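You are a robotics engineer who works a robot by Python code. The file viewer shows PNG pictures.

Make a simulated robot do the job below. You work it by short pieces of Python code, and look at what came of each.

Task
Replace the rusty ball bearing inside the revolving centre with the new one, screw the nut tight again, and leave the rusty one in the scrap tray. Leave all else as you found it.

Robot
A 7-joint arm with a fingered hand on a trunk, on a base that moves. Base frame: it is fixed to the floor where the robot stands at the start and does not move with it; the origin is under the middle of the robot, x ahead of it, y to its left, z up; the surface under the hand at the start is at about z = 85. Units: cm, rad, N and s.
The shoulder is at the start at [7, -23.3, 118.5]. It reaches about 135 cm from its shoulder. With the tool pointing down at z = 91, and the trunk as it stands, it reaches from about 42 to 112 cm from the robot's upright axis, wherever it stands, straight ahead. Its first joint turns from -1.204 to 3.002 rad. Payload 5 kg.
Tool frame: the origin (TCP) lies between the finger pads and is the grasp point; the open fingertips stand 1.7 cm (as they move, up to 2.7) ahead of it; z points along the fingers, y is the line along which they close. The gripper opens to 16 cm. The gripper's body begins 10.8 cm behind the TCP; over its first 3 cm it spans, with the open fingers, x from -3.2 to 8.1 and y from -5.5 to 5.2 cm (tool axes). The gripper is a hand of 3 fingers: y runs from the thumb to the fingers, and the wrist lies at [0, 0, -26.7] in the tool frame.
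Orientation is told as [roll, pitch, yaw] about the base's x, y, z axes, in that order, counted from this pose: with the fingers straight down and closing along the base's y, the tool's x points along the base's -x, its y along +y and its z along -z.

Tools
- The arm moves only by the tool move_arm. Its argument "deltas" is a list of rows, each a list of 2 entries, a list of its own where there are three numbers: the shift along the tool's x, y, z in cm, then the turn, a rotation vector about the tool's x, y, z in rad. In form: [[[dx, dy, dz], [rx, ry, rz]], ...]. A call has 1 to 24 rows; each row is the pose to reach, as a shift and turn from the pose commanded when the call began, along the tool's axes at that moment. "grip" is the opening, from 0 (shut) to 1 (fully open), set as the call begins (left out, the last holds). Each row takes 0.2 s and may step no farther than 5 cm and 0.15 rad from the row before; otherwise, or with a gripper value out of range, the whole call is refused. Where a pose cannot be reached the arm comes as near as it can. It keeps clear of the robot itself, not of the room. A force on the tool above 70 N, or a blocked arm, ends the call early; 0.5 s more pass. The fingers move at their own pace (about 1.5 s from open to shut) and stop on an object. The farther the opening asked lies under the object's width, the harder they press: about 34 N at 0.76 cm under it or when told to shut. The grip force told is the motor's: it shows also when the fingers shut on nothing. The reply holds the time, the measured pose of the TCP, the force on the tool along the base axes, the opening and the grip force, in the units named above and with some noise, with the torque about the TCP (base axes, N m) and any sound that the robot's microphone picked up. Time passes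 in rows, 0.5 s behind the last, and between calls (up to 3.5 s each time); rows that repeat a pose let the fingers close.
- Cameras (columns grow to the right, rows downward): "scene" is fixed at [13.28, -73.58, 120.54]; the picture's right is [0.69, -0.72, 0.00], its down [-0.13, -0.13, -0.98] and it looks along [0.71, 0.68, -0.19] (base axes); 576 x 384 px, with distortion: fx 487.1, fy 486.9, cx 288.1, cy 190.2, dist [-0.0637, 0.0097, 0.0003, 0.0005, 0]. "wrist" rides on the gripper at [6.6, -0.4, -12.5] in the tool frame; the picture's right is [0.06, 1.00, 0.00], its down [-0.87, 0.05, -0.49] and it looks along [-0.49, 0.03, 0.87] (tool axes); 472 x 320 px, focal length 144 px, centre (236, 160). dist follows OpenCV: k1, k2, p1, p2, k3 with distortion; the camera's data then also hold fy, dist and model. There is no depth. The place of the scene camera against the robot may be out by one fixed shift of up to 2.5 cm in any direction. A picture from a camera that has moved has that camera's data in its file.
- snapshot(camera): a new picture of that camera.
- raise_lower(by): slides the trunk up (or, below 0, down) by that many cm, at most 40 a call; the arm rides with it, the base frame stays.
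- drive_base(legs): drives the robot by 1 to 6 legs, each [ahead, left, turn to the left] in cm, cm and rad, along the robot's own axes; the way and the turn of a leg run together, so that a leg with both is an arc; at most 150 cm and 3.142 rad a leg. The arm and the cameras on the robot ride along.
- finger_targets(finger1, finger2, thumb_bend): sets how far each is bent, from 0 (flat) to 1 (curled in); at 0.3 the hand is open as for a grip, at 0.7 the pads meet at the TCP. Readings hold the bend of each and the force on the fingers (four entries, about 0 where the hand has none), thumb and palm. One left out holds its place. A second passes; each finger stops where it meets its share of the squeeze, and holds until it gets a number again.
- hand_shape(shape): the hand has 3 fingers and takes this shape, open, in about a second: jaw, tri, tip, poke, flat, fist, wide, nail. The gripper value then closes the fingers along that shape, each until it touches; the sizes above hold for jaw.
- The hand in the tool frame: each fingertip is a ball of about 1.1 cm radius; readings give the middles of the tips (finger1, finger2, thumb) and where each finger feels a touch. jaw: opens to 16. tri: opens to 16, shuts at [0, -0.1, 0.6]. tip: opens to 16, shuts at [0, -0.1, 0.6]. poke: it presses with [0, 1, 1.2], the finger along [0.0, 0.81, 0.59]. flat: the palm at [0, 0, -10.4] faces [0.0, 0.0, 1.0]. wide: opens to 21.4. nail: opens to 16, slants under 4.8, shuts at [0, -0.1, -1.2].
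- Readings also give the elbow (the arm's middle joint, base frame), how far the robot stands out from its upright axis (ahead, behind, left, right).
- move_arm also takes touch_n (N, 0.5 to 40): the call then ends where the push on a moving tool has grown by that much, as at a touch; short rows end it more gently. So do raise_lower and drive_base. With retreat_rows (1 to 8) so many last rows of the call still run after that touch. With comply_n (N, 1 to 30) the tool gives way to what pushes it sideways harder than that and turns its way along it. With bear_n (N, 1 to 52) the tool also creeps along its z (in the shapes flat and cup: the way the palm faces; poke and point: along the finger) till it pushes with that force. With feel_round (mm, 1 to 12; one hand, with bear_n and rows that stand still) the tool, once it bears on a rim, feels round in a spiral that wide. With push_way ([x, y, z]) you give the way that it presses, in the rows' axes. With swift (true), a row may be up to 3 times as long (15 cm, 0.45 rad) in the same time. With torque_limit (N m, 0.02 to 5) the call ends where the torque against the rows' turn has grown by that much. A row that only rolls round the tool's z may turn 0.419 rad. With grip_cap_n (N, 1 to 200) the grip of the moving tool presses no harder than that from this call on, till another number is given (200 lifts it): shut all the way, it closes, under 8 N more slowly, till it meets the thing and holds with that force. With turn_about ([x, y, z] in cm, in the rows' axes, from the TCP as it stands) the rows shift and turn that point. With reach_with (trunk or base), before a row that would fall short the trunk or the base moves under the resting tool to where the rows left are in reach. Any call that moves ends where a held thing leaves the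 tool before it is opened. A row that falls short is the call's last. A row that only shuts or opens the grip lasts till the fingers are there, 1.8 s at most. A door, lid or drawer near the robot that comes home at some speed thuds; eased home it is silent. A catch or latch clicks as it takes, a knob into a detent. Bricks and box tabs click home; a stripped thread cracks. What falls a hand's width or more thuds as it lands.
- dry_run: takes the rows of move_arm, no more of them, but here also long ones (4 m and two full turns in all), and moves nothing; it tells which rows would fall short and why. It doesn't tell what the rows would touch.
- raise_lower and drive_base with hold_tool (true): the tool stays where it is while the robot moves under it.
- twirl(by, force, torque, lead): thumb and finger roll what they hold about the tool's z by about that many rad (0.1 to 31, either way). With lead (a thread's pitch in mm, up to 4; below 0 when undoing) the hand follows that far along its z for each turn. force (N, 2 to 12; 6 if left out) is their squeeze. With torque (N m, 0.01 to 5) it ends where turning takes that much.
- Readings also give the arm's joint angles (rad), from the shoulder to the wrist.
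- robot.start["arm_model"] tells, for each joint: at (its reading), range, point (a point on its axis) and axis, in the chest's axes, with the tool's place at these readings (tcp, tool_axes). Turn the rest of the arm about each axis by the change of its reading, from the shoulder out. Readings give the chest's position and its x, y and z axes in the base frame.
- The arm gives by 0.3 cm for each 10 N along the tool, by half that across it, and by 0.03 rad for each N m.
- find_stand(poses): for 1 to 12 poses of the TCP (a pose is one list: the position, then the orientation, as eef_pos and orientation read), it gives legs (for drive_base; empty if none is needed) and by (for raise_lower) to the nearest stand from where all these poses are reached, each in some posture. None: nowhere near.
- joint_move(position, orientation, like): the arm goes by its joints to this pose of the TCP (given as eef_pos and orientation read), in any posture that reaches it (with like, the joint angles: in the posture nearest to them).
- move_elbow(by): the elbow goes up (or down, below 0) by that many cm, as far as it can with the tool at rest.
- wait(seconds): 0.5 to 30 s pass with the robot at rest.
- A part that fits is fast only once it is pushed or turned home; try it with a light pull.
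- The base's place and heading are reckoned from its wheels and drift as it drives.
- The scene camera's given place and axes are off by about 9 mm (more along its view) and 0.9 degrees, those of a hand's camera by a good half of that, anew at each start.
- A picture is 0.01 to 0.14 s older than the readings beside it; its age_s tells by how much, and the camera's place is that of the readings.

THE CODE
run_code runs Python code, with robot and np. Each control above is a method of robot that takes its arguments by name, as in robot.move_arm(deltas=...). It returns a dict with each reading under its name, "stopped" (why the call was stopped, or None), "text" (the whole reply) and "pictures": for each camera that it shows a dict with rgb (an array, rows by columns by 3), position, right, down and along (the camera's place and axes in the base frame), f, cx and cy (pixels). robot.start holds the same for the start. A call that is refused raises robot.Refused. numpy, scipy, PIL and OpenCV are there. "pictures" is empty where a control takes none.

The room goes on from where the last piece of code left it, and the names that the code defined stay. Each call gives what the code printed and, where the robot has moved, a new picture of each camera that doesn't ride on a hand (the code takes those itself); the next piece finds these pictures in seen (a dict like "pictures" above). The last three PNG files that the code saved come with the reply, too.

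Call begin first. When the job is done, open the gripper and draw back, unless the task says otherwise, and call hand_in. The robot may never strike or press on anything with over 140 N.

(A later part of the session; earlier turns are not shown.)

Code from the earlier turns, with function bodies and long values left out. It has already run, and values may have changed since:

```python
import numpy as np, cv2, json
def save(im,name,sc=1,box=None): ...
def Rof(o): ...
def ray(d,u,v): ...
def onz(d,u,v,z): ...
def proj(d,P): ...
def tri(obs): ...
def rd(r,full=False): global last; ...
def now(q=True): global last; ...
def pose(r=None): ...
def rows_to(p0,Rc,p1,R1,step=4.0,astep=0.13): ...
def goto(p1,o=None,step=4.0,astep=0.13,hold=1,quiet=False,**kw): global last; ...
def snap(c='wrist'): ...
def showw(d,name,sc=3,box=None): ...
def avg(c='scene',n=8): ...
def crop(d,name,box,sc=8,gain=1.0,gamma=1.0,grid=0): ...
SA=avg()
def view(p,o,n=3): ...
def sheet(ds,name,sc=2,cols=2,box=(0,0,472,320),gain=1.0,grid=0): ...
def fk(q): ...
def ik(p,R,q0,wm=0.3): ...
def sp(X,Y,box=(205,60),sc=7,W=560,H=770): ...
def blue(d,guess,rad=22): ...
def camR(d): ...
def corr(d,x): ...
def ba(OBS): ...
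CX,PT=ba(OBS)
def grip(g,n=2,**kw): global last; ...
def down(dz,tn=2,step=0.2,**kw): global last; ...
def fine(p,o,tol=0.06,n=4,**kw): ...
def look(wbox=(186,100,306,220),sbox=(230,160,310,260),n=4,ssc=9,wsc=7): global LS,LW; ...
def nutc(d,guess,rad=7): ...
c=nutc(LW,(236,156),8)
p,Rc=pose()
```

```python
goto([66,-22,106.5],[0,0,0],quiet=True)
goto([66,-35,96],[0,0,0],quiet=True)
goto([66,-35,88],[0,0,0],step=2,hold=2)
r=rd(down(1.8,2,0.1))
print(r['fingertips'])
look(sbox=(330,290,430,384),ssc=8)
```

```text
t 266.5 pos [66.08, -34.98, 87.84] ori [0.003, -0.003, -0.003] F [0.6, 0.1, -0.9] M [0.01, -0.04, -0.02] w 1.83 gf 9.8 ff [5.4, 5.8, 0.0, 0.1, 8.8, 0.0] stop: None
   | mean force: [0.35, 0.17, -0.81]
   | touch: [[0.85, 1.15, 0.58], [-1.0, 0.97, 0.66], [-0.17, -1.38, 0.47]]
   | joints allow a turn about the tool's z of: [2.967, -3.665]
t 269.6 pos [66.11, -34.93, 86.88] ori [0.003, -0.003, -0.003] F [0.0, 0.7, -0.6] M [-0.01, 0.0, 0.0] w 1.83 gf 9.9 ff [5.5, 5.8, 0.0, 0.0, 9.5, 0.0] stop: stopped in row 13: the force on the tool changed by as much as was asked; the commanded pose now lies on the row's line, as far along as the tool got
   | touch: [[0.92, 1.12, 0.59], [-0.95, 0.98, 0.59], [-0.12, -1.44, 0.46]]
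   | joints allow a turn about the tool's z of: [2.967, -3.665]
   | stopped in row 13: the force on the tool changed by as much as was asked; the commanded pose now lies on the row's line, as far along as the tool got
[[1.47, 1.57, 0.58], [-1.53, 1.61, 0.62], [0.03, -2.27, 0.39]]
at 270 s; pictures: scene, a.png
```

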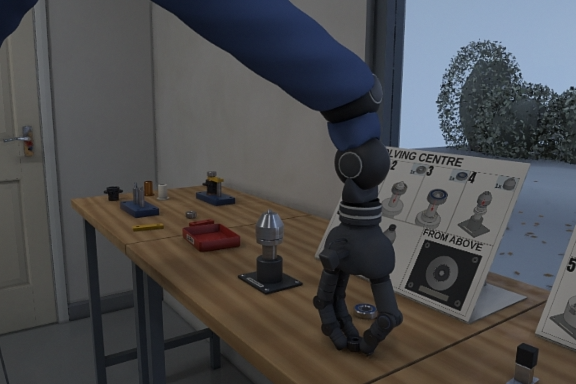

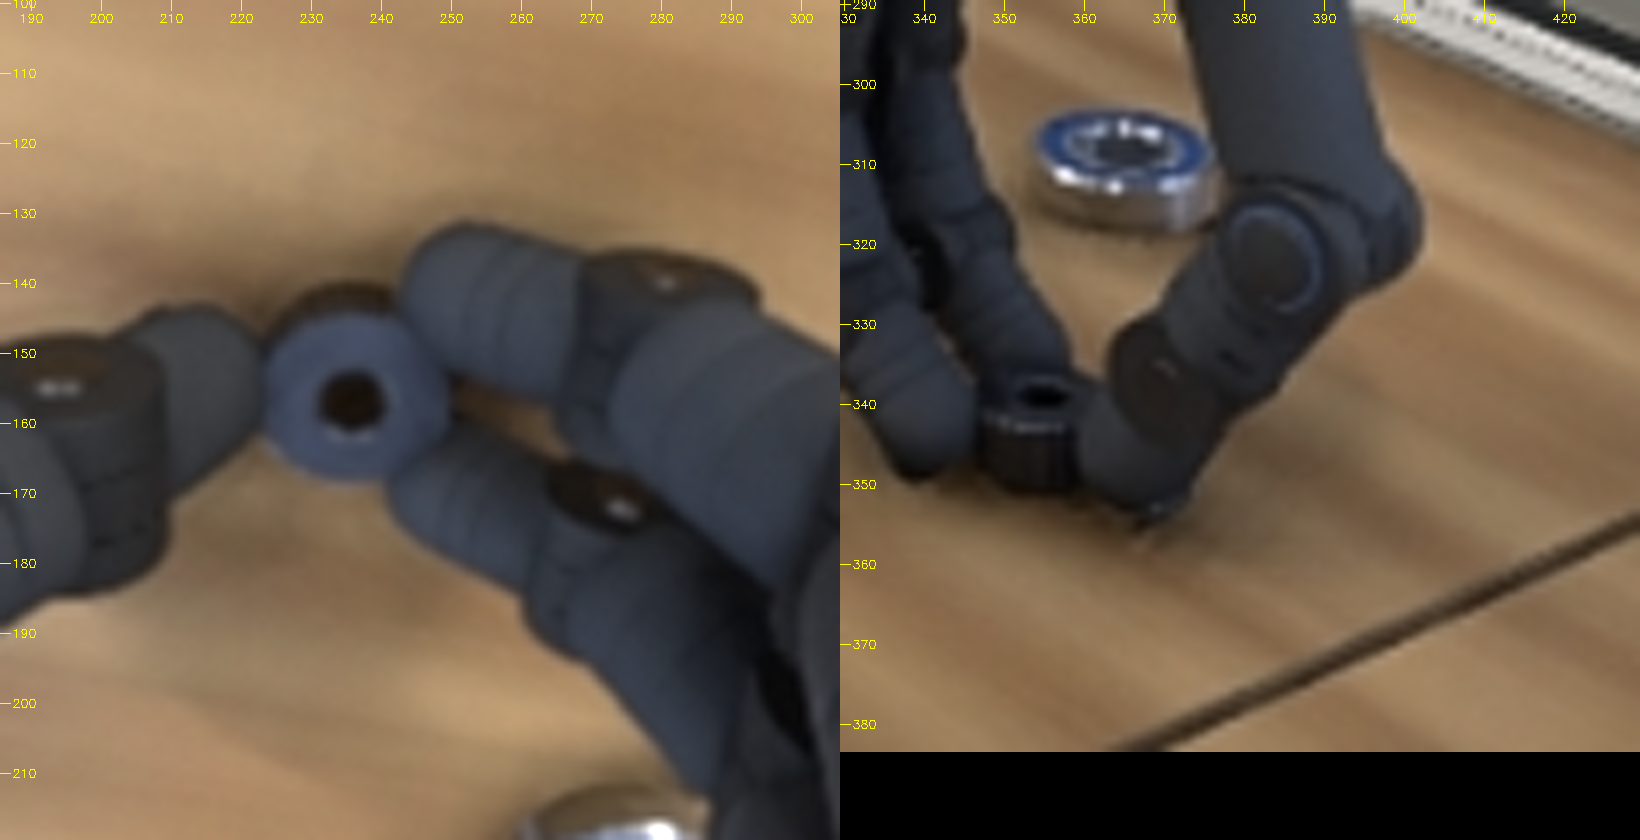

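```python
r=rd(grip(0.22,2)); now()
goto([66,-35,92],[0,0,0],step=1.5,hold=2,quiet=True); now()
d=corr(avg('wrist',3),CX); g=proj(d,[66.1,-35,86.55]); c=nutc(d,g,5); NUTP=onz(d,*c,86.55); print(g,c,NUTP)
crop(d,'b.png',(186,90,306,200),6,1.6,grid=10)
goto([66,-30,106],[0,0,0],quiet=True)
goto([76.15,-5.95,106],[0,0,0],quiet=True)
grip(0.48,1);now()
fine(np.array([76.15,-5.95,101]),[0,0,0],step=2)
fine(np.array([76.15,-5.95,96.9]),[0,0,0],step=0.5,touch_n=4)
look(wbox=(176,100,306,220),wsc=6)
```

```text
t 270.9 pos [66.12, -34.93, 86.91] ori [0.001, -0.003, -0.003] F [0.5, -0.1, 0.3] M [-0.01, -0.01, 0.0] w 3.57 gf 0.1 ff [0.3, 0.3, 0.0, 0.0, 0.3, 0.0] stop: None
   | mean force: [0.1, 0.07, 0.52]
   | touch: [-, -, [0.49, -3.43, 2.0]]
   | joints allow a turn about the tool's z of: [2.967, -3.665]
[235.74683966 137.65506171] [236.11718143 138.57394346] [ 66.22349874 -34.94439333  86.55      ]
t 283.5 pos [76.19, -6.03, 100.99] ori [0.003, 0.0, -0.001] F [-0.6, 0.1, -0.2] M [0.01, 0.01, -0.01] w 7.61 gf 0.1 ff [0.0, 0.0, 0.1, 0.0, 0.0, 0.0] stop: None
   | mean force: [0.11, -0.17, 0.2]
t 290.7 pos [76.06, -5.94, 96.97] ori [0.0, 0.005, -0.001] F [-1.0, -0.3, -0.1] M [-0.02, -0.01, -0.02] w 7.61 gf 0.0 ff [0.1, 0.0, 0.0, 0.0, 0.0, 0.1] stop: None
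   | mean force: [-0.02, -0.08, 0.21]
at 291 s; pictures: scene, b.png, a.png
```

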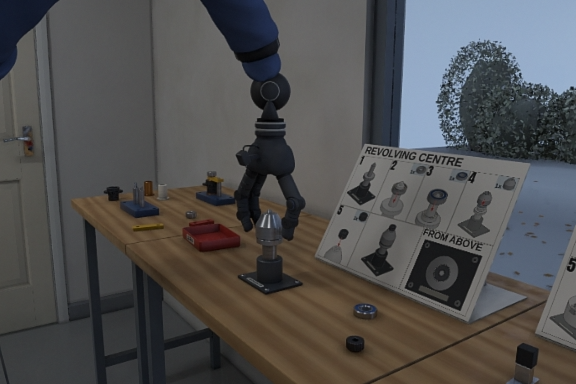

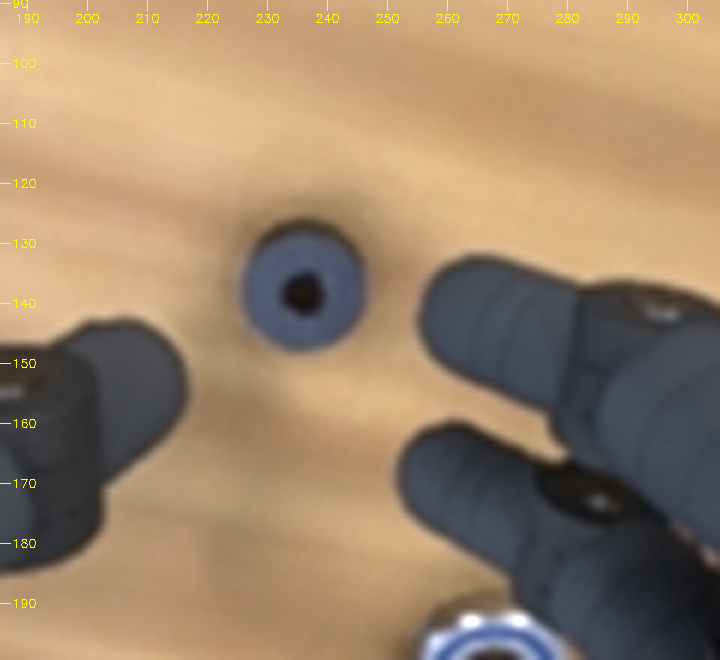

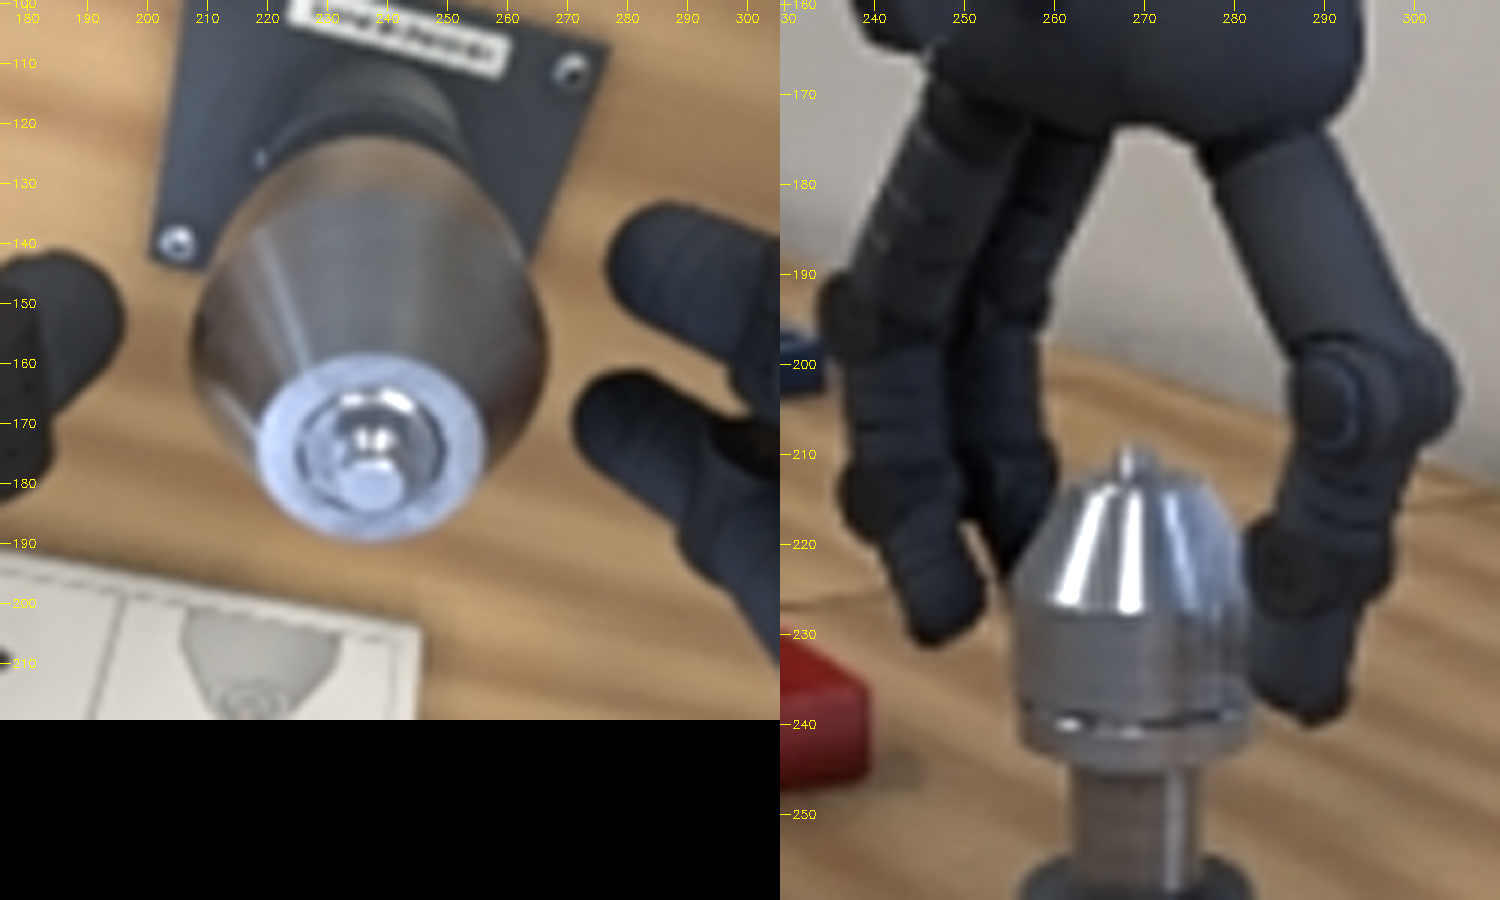

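```python
r=rd(grip(0,1,grip_cap_n=18)); r=rd(robot.wait(seconds=1.5)); print(r['fingertips'])
W_cone0=corr(avg('wrist',3),CX); W_cone0['pose']=pose()
for k in range(4):
    r=rd(robot.move_arm(deltas=[[[0,0,-0.2*i],[0,0,0]] for i in (1,2,3,3,3)],touch_n=12))
    if r['stopped']: break
look(wbox=(176,100,306,220),wsc=6)
```

```text
t 292.6 pos [76.06, -5.95, 96.92] ori [0.0, 0.005, -0.001] F [-0.5, -1.1, 0.6] M [0.02, -0.01, 0.04] w 4.82 gf 17.5 ff [7.2, 8.3, 0.0, 0.1, 16.6, 0.1] stop: None
   | mean force: [-0.04, 0.01, 0.16]
   | touch: [[1.09, 2.76, 0.62], [-1.19, 2.81, 0.53], [0.05, -2.62, 0.45]]
   | joints allow a turn about the tool's z of: [2.269, -3.84]
t 294.1 pos [76.06, -5.95, 96.92] ori [0.0, 0.005, -0.001] F [0.0, -0.6, -0.8] M [0.06, -0.02, -0.01] w 4.82 gf 17.8 ff [7.2, 8.5, 0.0, 0.0, 16.6, 0.1] stop: None
   | mean force: [-0.01, -0.42, 0.17]
   | touch: [[1.09, 2.66, 0.57], [-1.2, 2.75, 0.57], [0.05, -2.61, 0.42]]
[[1.45, 3.47, 0.66], [-1.49, 3.48, 0.58], [-0.06, -3.46, 0.45]]
t 295.2 pos [76.0, -5.89, 97.26] ori [0.0, 0.005, -0.001] F [0.1, 0.6, -5.1] M [-0.04, 0.0, 0.0] w 4.75 gf 18.3 ff [7.2, 8.4, 0.0, 0.1, 15.8, 0.1] stop: None
   | mean force: [0.34, 0.02, -4.42]
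   | touch: [[1.06, 2.74, 0.6], [-1.11, 2.8, 0.64], [0.09, -2.6, 0.4]]
   | joints allow a turn about the tool's z of: [2.269, -3.84]
t 296.4 pos [76.07, -6.05, 97.99] ori [0.0, 0.005, -0.001] F [-0.8, -0.6, -4.6] M [-0.01, 0.01, 0.02] w 4.75 gf 18.1 ff [7.3, 8.5, 0.0, 0.0, 15.8, 0.1] stop: None
   | mean force: [-0.06, -0.03, -4.3]
   | touch: [[1.09, 2.67, 0.53], [-1.24, 2.78, 0.65], [0.08, -2.61, 0.41]]
   | joints allow a turn about the tool's z of: [2.269, -3.84]
t 297.6 pos [76.11, -6.04, 98.54] ori [0.0, 0.005, -0.001] F [1.1, -0.2, -4.1] M [-0.05, 0.02, 0.02] w 4.75 gf 18.0 ff [7.0, 8.6, 0.0, 0.0, 15.9, 0.1] stop: None
   | mean force: [1.59, -0.47, -4.6]
   | touch: [[1.04, 2.64, 0.57], [-1.2, 2.69, 0.69], [0.07, -2.65, 0.37]]
   | joints allow a turn about the tool's z of: [2.269, -3.84]
t 298.8 pos [76.15, -5.91, 99.22] ori [0.0, 0.005, -0.001] F [0.0, 0.0, -4.0] M [-0.02, 0.01, 0.0] w 4.75 gf 17.9 ff [7.6, 8.8, 0.1, 0.0, 15.9, 0.0] stop: None
   | mean force: [-0.11, -0.09, -4.41]
   | touch: [[1.17, 2.68, 0.56], [-1.15, 2.69, 0.6], [0.12, -2.6, 0.33]]
   | joints allow a turn about the tool's z of: [2.269, -3.84]
at 299 s; pictures: scene, a.png
```

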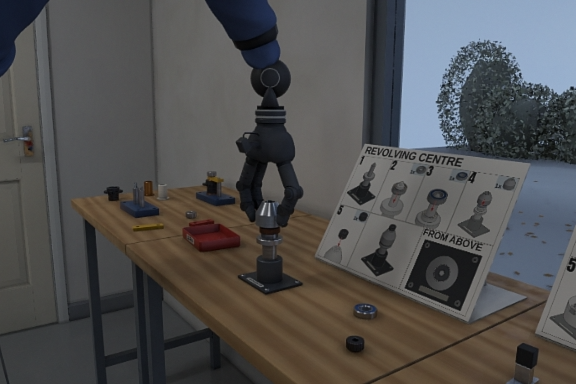

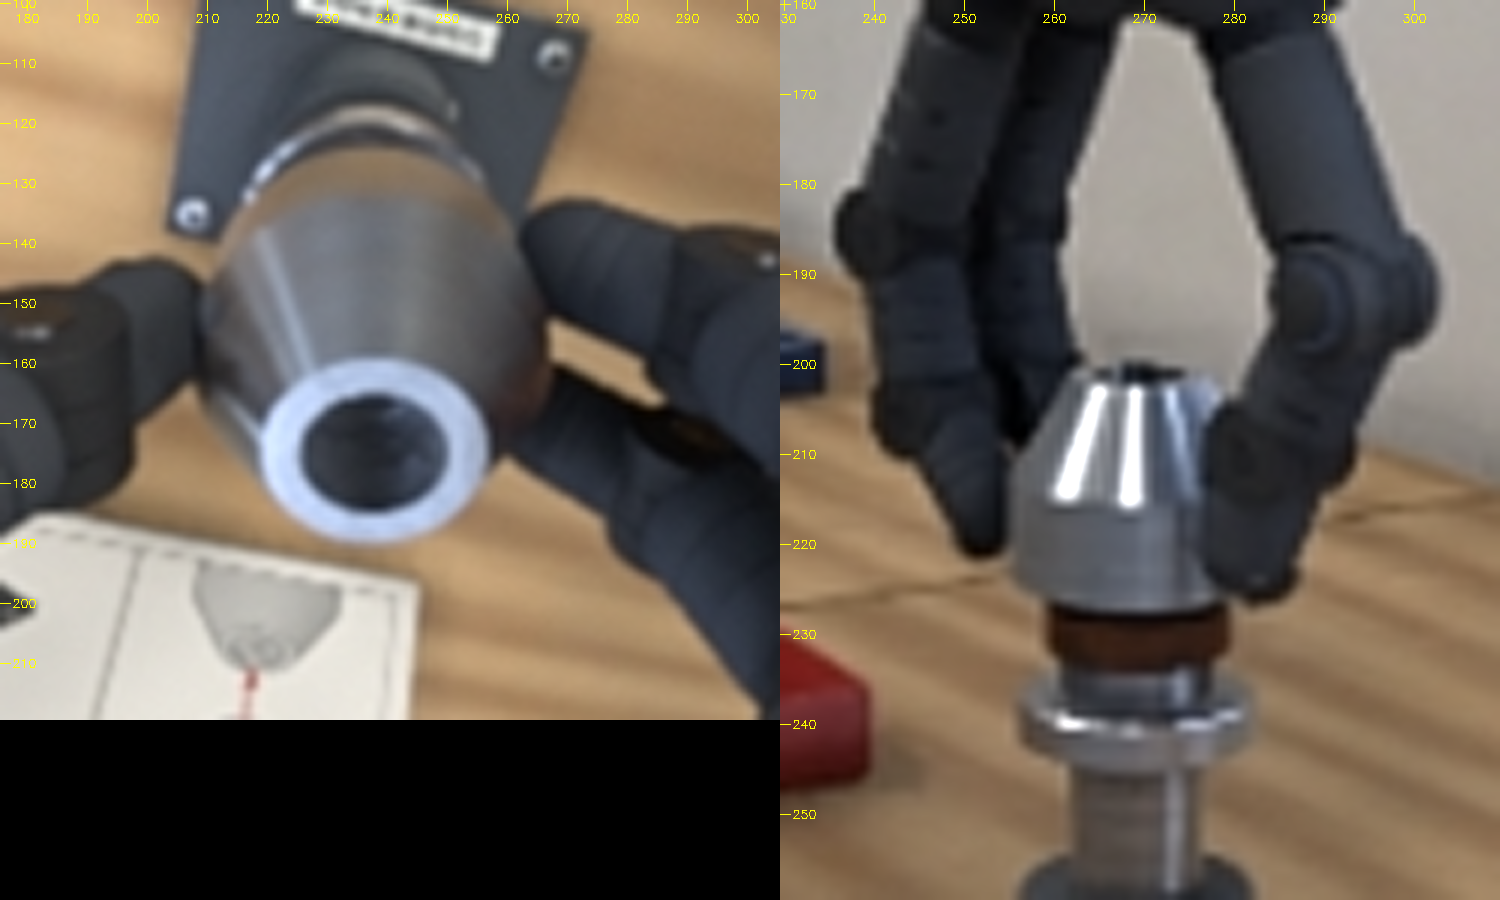

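```python
r=rd(robot.move_arm(deltas=[[[0,0,-0.3*i],[0,0,0]] for i in range(1,21)],touch_n=8))
now()
look(wbox=(176,100,306,220),wsc=6)
```

```text
t 303.2 pos [76.03, -6.04, 105.34] ori [0.0, 0.005, -0.001] F [-0.9, 0.3, -4.8] M [-0.04, 0.02, 0.0] w 4.75 gf 18.3 ff [7.6, 8.9, 0.0, 0.0, 15.7, 0.0] stop: None
   | touch: [[1.07, 2.69, 0.61], [-1.28, 2.64, 0.63], [0.06, -2.54, 0.4]]
   | joints allow a turn about the tool's z of: [2.269, -3.84]
at 304 s; pictures: scene, a.png
```

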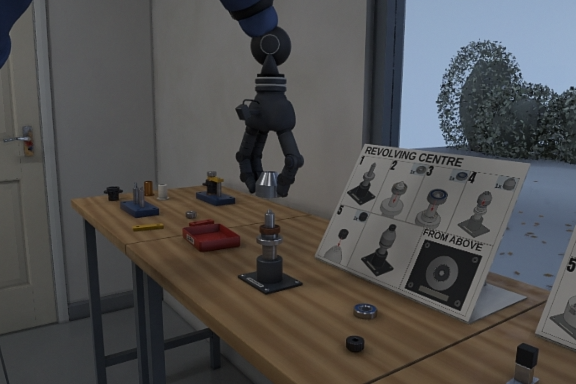

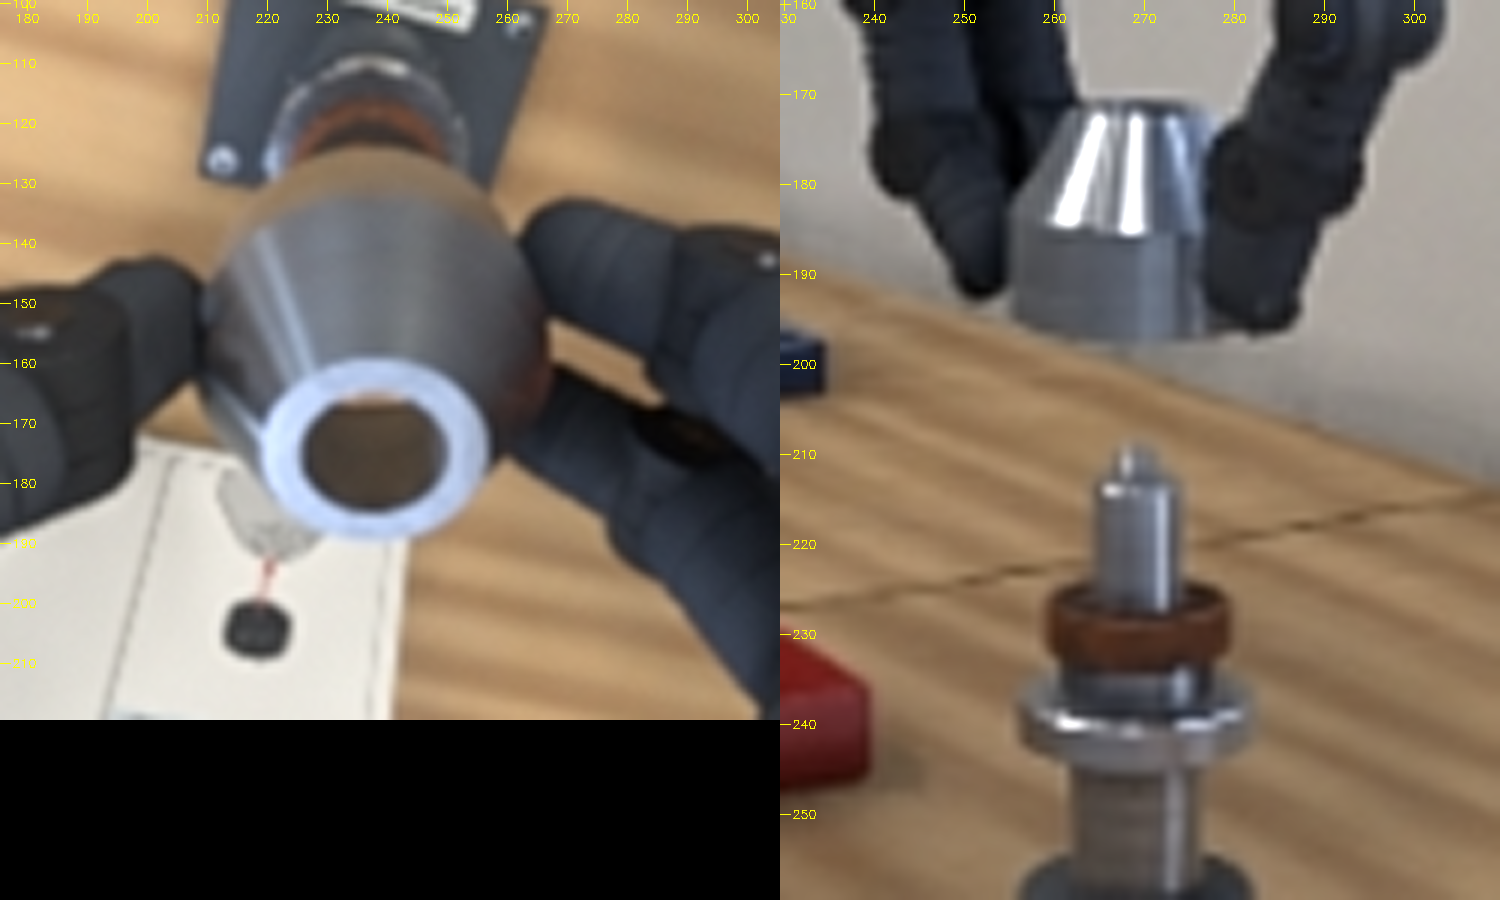

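```python
S_open=LS
goto([66,-21,105.5],[0,0,0],step=3,quiet=True)
goto([66,-21,88],[0,0,0],step=2.5,hold=2)
r=rd(down(1.8,2.5,0.1))
r=now(False)
look(wbox=(176,100,306,220),wsc=6,sbox=(250,250,350,350),ssc=8)
```

```text
t 307.8 pos [66.05, -21.08, 87.93] ori [0.004, -0.002, 0.0] F [0.4, 0.8, -4.7] M [-0.04, -0.02, -0.02] w 4.75 gf 17.9 ff [7.6, 9.3, 0.0, 0.0, 15.6, 0.0] stop: None
   | mean force: [0.14, -0.3, -4.85]
   | touch: [[1.05, 2.74, 0.64], [-1.2, 2.6, 0.65], [0.1, -2.62, 0.39]]
   | joints allow a turn about the tool's z of: [2.618, -3.491]
t 310.6 pos [66.05, -21.17, 87.21] ori [0.004, -0.002, 0.0] F [1.2, 0.2, -3.8] M [-0.01, -0.04, -0.02] w 4.75 gf 17.9 ff [7.6, 9.9, 0.1, 0.0, 16.2, 0.0] stop: stopped in row 12: the force on the tool changed by as much as was asked; the commanded pose now lies on the row's line, as far along as the tool got
   | touch: [[1.11, 2.74, 0.66], [-1.21, 2.66, 0.55], [-0.03, -2.57, 0.38]]
   | joints allow a turn about the tool's z of: [2.618, -3.491]
   | stopped in row 12: the force on the tool changed by as much as was asked; the commanded pose now lies on the row's line, as far along as the tool got
t 311.1 pos [66.04, -21.16, 87.21] ori [0.004, -0.002, 0.0] F [-0.2, -0.7, -3.9] M [-0.08, 0.02, -0.01] w 4.75 gf 17.8 ff [7.6, 9.8, 0.1, 0.0, 16.1, 0.1] stop: None
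   | mean force: [-0.1, 0.11, -3.53]
   | touch: [[1.18, 2.74, 0.62], [-1.17, 2.7, 0.63], [0.11, -2.62, 0.38]]
at 311 s; pictures: scene, a.png
```

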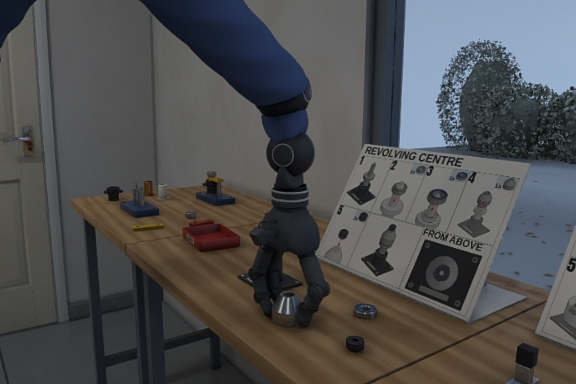

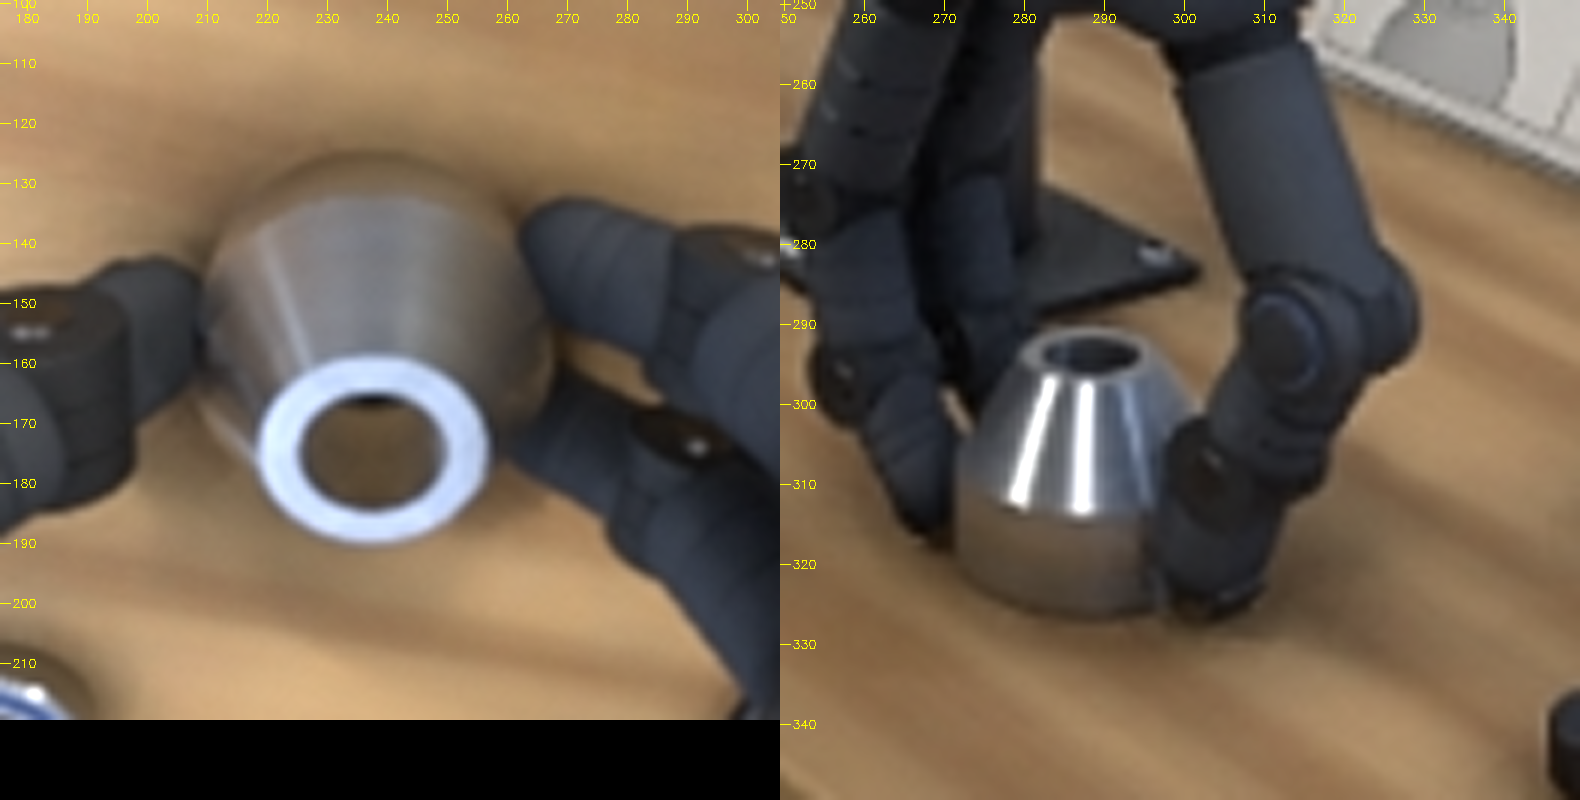

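```python
r=rd(robot.move_arm(deltas=[[[0,0,0.12],[0,0,0]]]*4))
CONE_T=pose()[0]
r=rd(grip(0.45,3)); now()
goto([66,-21,94],[0,0,0],step=1.5,hold=2,quiet=True); now()
W_conepark=corr(avg('wrist',3),CX); W_conepark['pose']=pose()
goto([66,-21,106],[0,0,0],quiet=True)
grip(0.4,1);now()
goto([76.15,-5.95,106],[0,0,0],quiet=True)
fine(np.array([76.15,-5.95,103.5]),[0,0,0],step=2)
look(wbox=(186,90,306,210))
```

```text
t 312.0 pos [66.04, -21.17, 87.2] ori [0.004, -0.002, 0.0] F [0.1, 0.0, -1.5] M [0.03, 0.02, 0.01] w 4.75 gf 17.6 ff [8.1, 10.0, 0.0, 0.1, 16.0, 0.0] stop: None
   | mean force: [-0.56, 0.65, -1.6]
   | touch: [[1.11, 2.71, 0.6], [-1.22, 2.64, 0.59], [0.08, -2.58, 0.37]]
   | joints allow a turn about the tool's z of: [2.618, -3.491]
t 313.6 pos [66.07, -21.12, 87.05] ori [0.004, -0.002, 0.0] F [-0.1, 0.5, -1.1] M [-0.03, 0.0, 0.0] w 7.15 gf 0.1 ff [0.0, 0.1, 0.0, 0.0, 0.0, 0.0] stop: None
   | mean force: [0.23, 0.14, 0.13]
   | joints allow a turn about the tool's z of: [2.618, -3.491]
t 325.6 pos [76.15, -5.89, 103.53] ori [-0.005, 0.0, -0.002] F [-0.1, 0.0, -0.4] M [-0.02, -0.03, -0.01] w 6.39 gf 0.0 ff [0.0, 0.1, 0.0, 0.0, 0.1, 0.1] stop: None
   | mean force: [-0.01, -0.35, 0.27]
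at 326 s; pictures: scene, a.png
```

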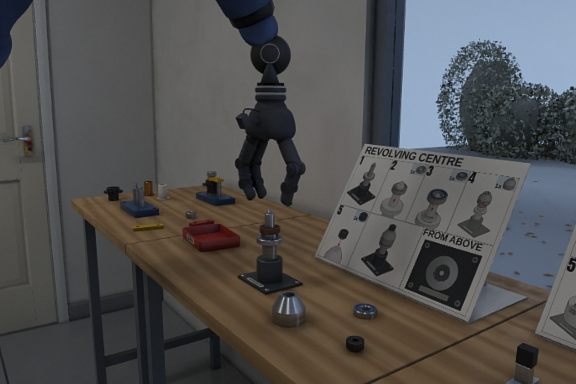

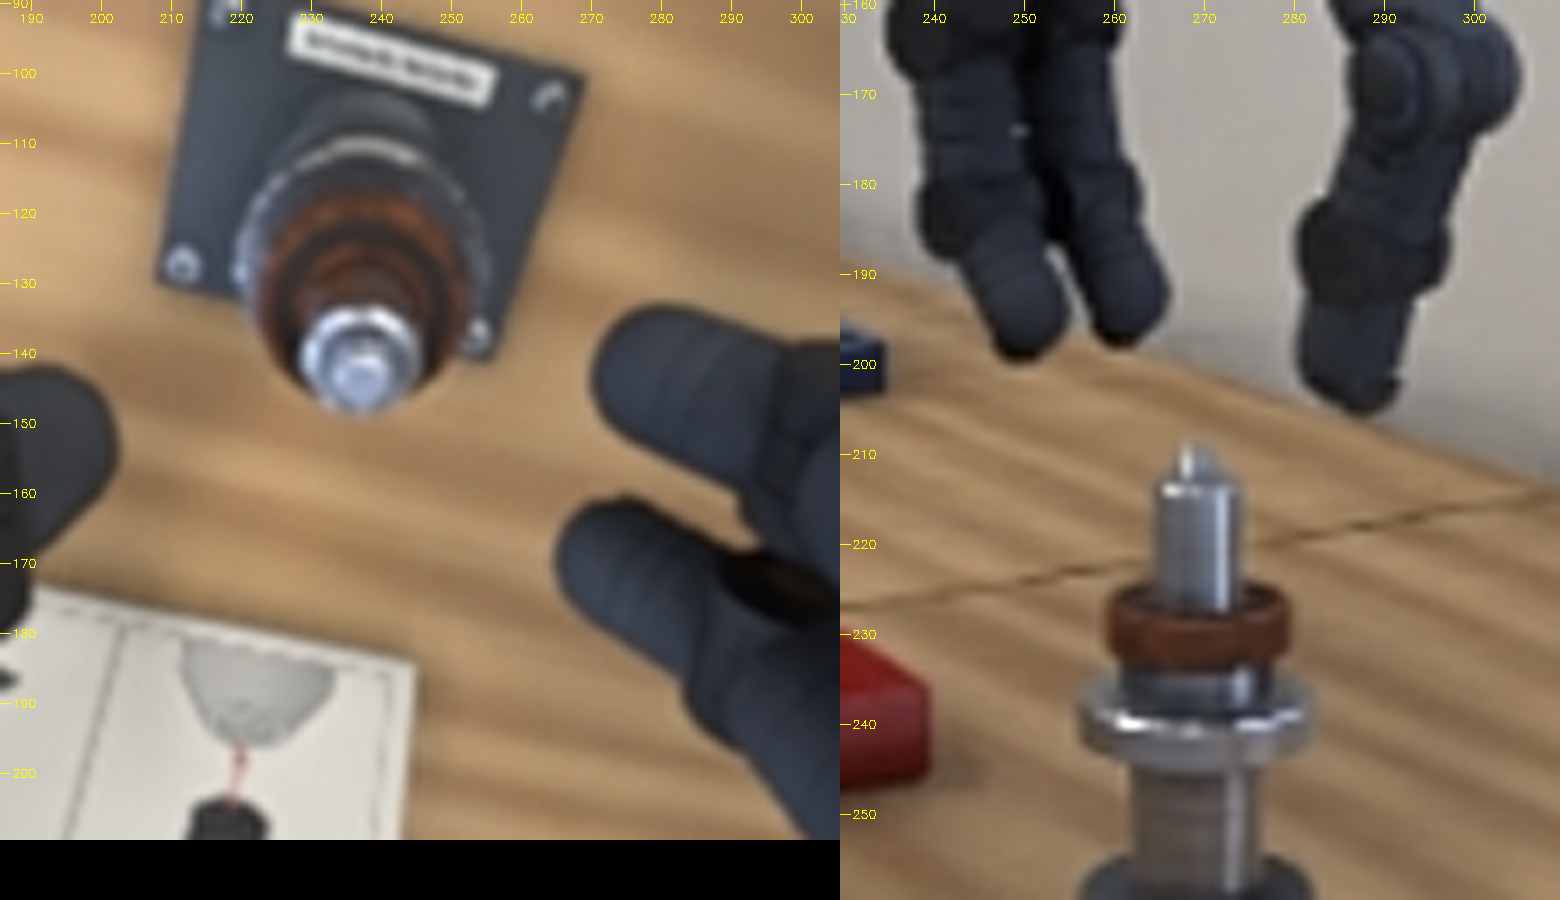

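```python
W_sp=LW
grip(0.34,1);now()
fine(np.array([76.12,-5.97,97.05]),[0,0,0],step=0.6,touch_n=4)
r=rd(grip(0,1,grip_cap_n=12)); r=rd(robot.wait(seconds=1.5)); print(r['fingertips'])
look(wbox=(186,100,306,220))
W_brg0=LW;S_brg0=LS
```

```text
t 335.2 pos [76.01, -6.01, 97.02] ori [0.006, 0.004, -0.003] F [0.4, 0.0, -0.1] M [0.01, 0.02, 0.01] w 5.49 gf 0.1 ff [0.0, 0.0, 0.0, 0.1, 0.1, 0.0] stop: None
   | mean force: [0.33, 0.2, -0.23]
t 336.8 pos [76.0, -6.01, 97.02] ori [0.006, 0.004, -0.003] F [0.5, -0.2, -0.5] M [0.05, -0.01, 0.01] w 3.15 gf 8.4 ff [3.1, 2.8, 0.1, 0.0, 6.3, 0.0] stop: None
   | mean force: [-0.2, 0.41, 0.26]
   | touch: [[1.02, 1.84, 0.62], [-1.11, 1.97, 0.56], [0.11, -1.96, 0.51]]
   | joints allow a turn about the tool's z of: [2.269, -3.84]
t 338.2 pos [76.02, -6.01, 97.06] ori [0.006, 0.004, -0.003] F [-0.1, 0.9, 0.8] M [0.0, -0.01, 0.0] w 3.18 gf 12.3 ff [4.9, 5.6, 0.1, 0.0, 10.5, 0.0] stop: None
   | mean force: [-0.68, -0.01, -0.16]
   | touch: [[1.0, 1.81, 0.59], [-1.23, 2.04, 0.61], [0.07, -1.84, 0.56]]
[[1.49, 2.5, 0.57], [-1.51, 2.69, 0.55], [0.02, -2.81, 0.5]]
at 338 s; pictures: scene, a.png
```

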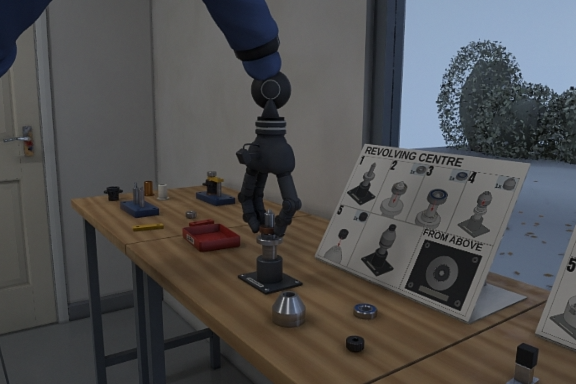

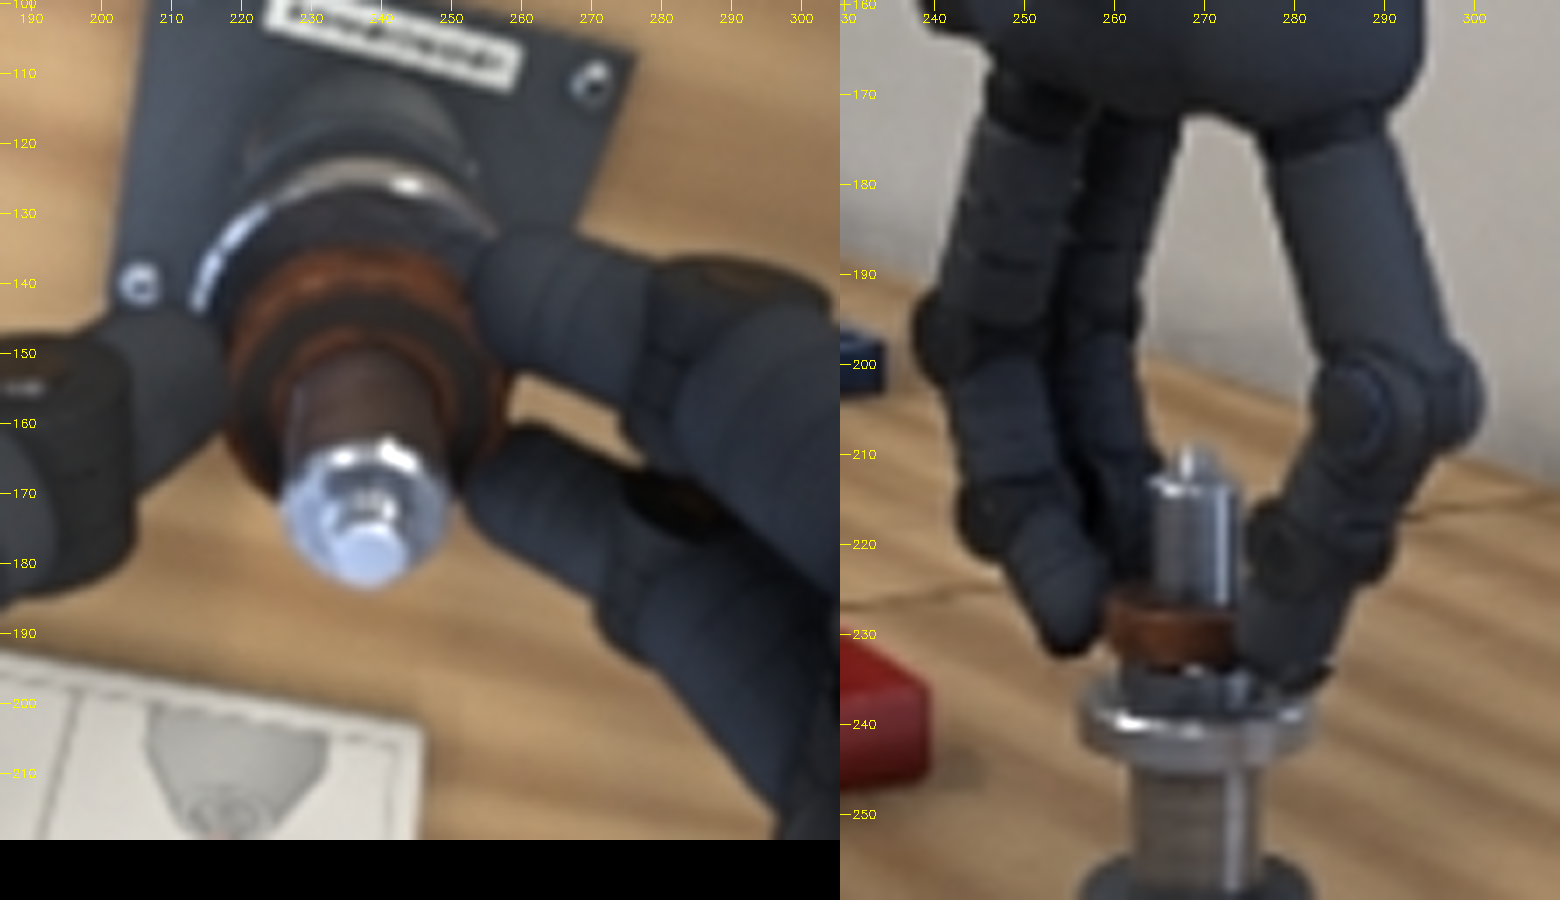

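```python
def brief(r): print(r['eef_pos'],r['orientation'],r.get('mean force',r['wrist_force']),r['moment'],r['finger forces'][:2],r['finger forces'][4],r['width'],r['stopped'],r.get('sound',''))
for k in range(7):
    r=robot.move_arm(deltas=[[[0,0,-0.2*i],[0,0,0]] for i in (1,2,3,4,4,4)],touch_n=8); last=r; brief(r)
    if r['stopped']: break
look(wbox=(186,100,306,220))
```

```text
[75.84, -5.96, 97.88] [0.006, 0.004, -0.003] [0.43, -0.66, -1.03] [0.02, -0.01, -0.02] [5.5, 6.2] 11.7 3.18 None 
[75.84, -5.9, 98.66] [0.006, 0.004, -0.003] [-0.08, -0.08, -1.14] [0.02, -0.01, 0.03] [5.5, 6.5] 11.7 3.18 None 
[75.91, -6.08, 99.45] [0.006, 0.004, -0.003] [0.04, -0.1, -0.55] [-0.01, 0.03, 0.01] [5.8, 6.6] 11.7 3.19 None 
[75.93, -5.99, 100.33] [0.006, 0.004, -0.005] [0.47, -0.63, -0.96] [-0.01, 0.01, 0.0] [5.1, 6.6] 11.5 3.18 None 
[75.93, -5.91, 101.02] [0.006, 0.004, -0.003] [-0.42, 0.06, -0.77] [0.0, 0.02, 0.0] [5.3, 6.9] 11.3 3.18 None 
[76.09, -5.95, 101.88] [0.006, 0.004, -0.003] [-0.01, 0.01, -0.99] [0.0, 0.01, 0.02] [5.4, 7.0] 11.2 3.18 None 
[76.04, -5.98, 102.69] [0.006, 0.004, -0.003] [-0.22, 0.44, -0.82] [-0.01, 0.02, 0.04] [5.4, 6.9] 11.2 3.18 None
at 348 s; pictures: scene, a.png
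```

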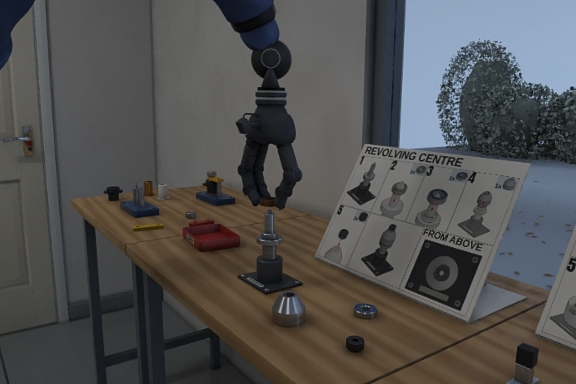

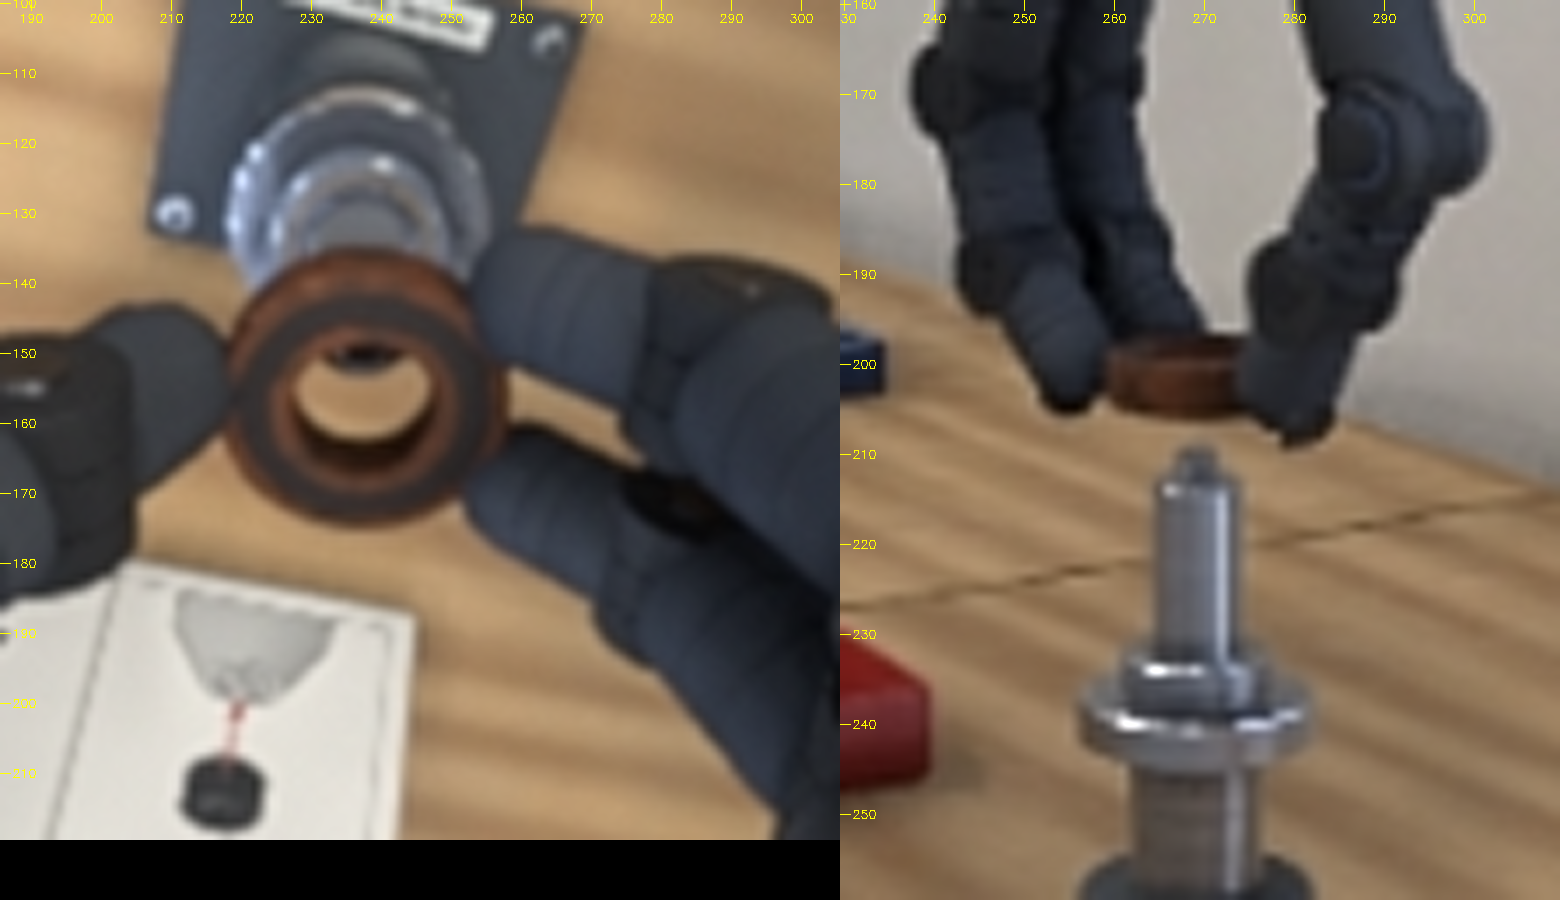

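```python
W_brg1=LW;S_brg1=LS
goto([76.1,-6,106],[0,0,0],quiet=True)
goto([76,12,104],[0,0,0],step=3,hold=2); now()
T1=corr(avg('wrist',3),CX)
goto([88,20,102],[0,0,0],step=3,hold=2); now(); print(last['joint angles'])
T2=corr(avg('wrist',3),CX)
sheet([T1,T2],'a.png',4,1,box=(136,40,376,200),gain=1.5,grid=10)
crop(SA,'b.png',(175,212,250,256),12,1.8,grid=10);
```

```text
t 351.0 pos [75.77, 11.98, 104.03] ori [-0.007, 0.001, 0.005] F [0.3, 1.1, -0.3] M [0.03, -0.01, -0.02] w 3.07 gf 12.3 ff [4.7, 7.5, 0.0, 0.1, 10.9, 0.0] stop: None
   | mean force: [0.36, 0.46, -0.27]
   | touch: [[1.14, 1.73, 0.7], [-1.18, 1.97, 0.57], [0.11, -1.82, 0.5]]
   | joints allow a turn about the tool's z of: [1.745, -4.189]
t 353.5 pos [88.11, 19.96, 101.95] ori [0.0, 0.0, -0.001] F [0.2, -0.1, -0.9] M [-0.01, -0.02, -0.01] w 3.06 gf 11.9 ff [4.6, 7.5, 0.1, 0.0, 10.9, 0.0] stop: None
   | mean force: [0.26, -0.05, -0.39]
   | touch: [[1.09, 1.75, 0.7], [-1.17, 1.98, 0.57], [0.01, -1.85, 0.51]]
   | joints allow a turn about the tool's z of: [1.745, -4.189]
[-0.775, 2.435, 0.773, 2.047, -1.114, 0.408, 1.199]
at 354 s; pictures: scene, a.png, b.png
```

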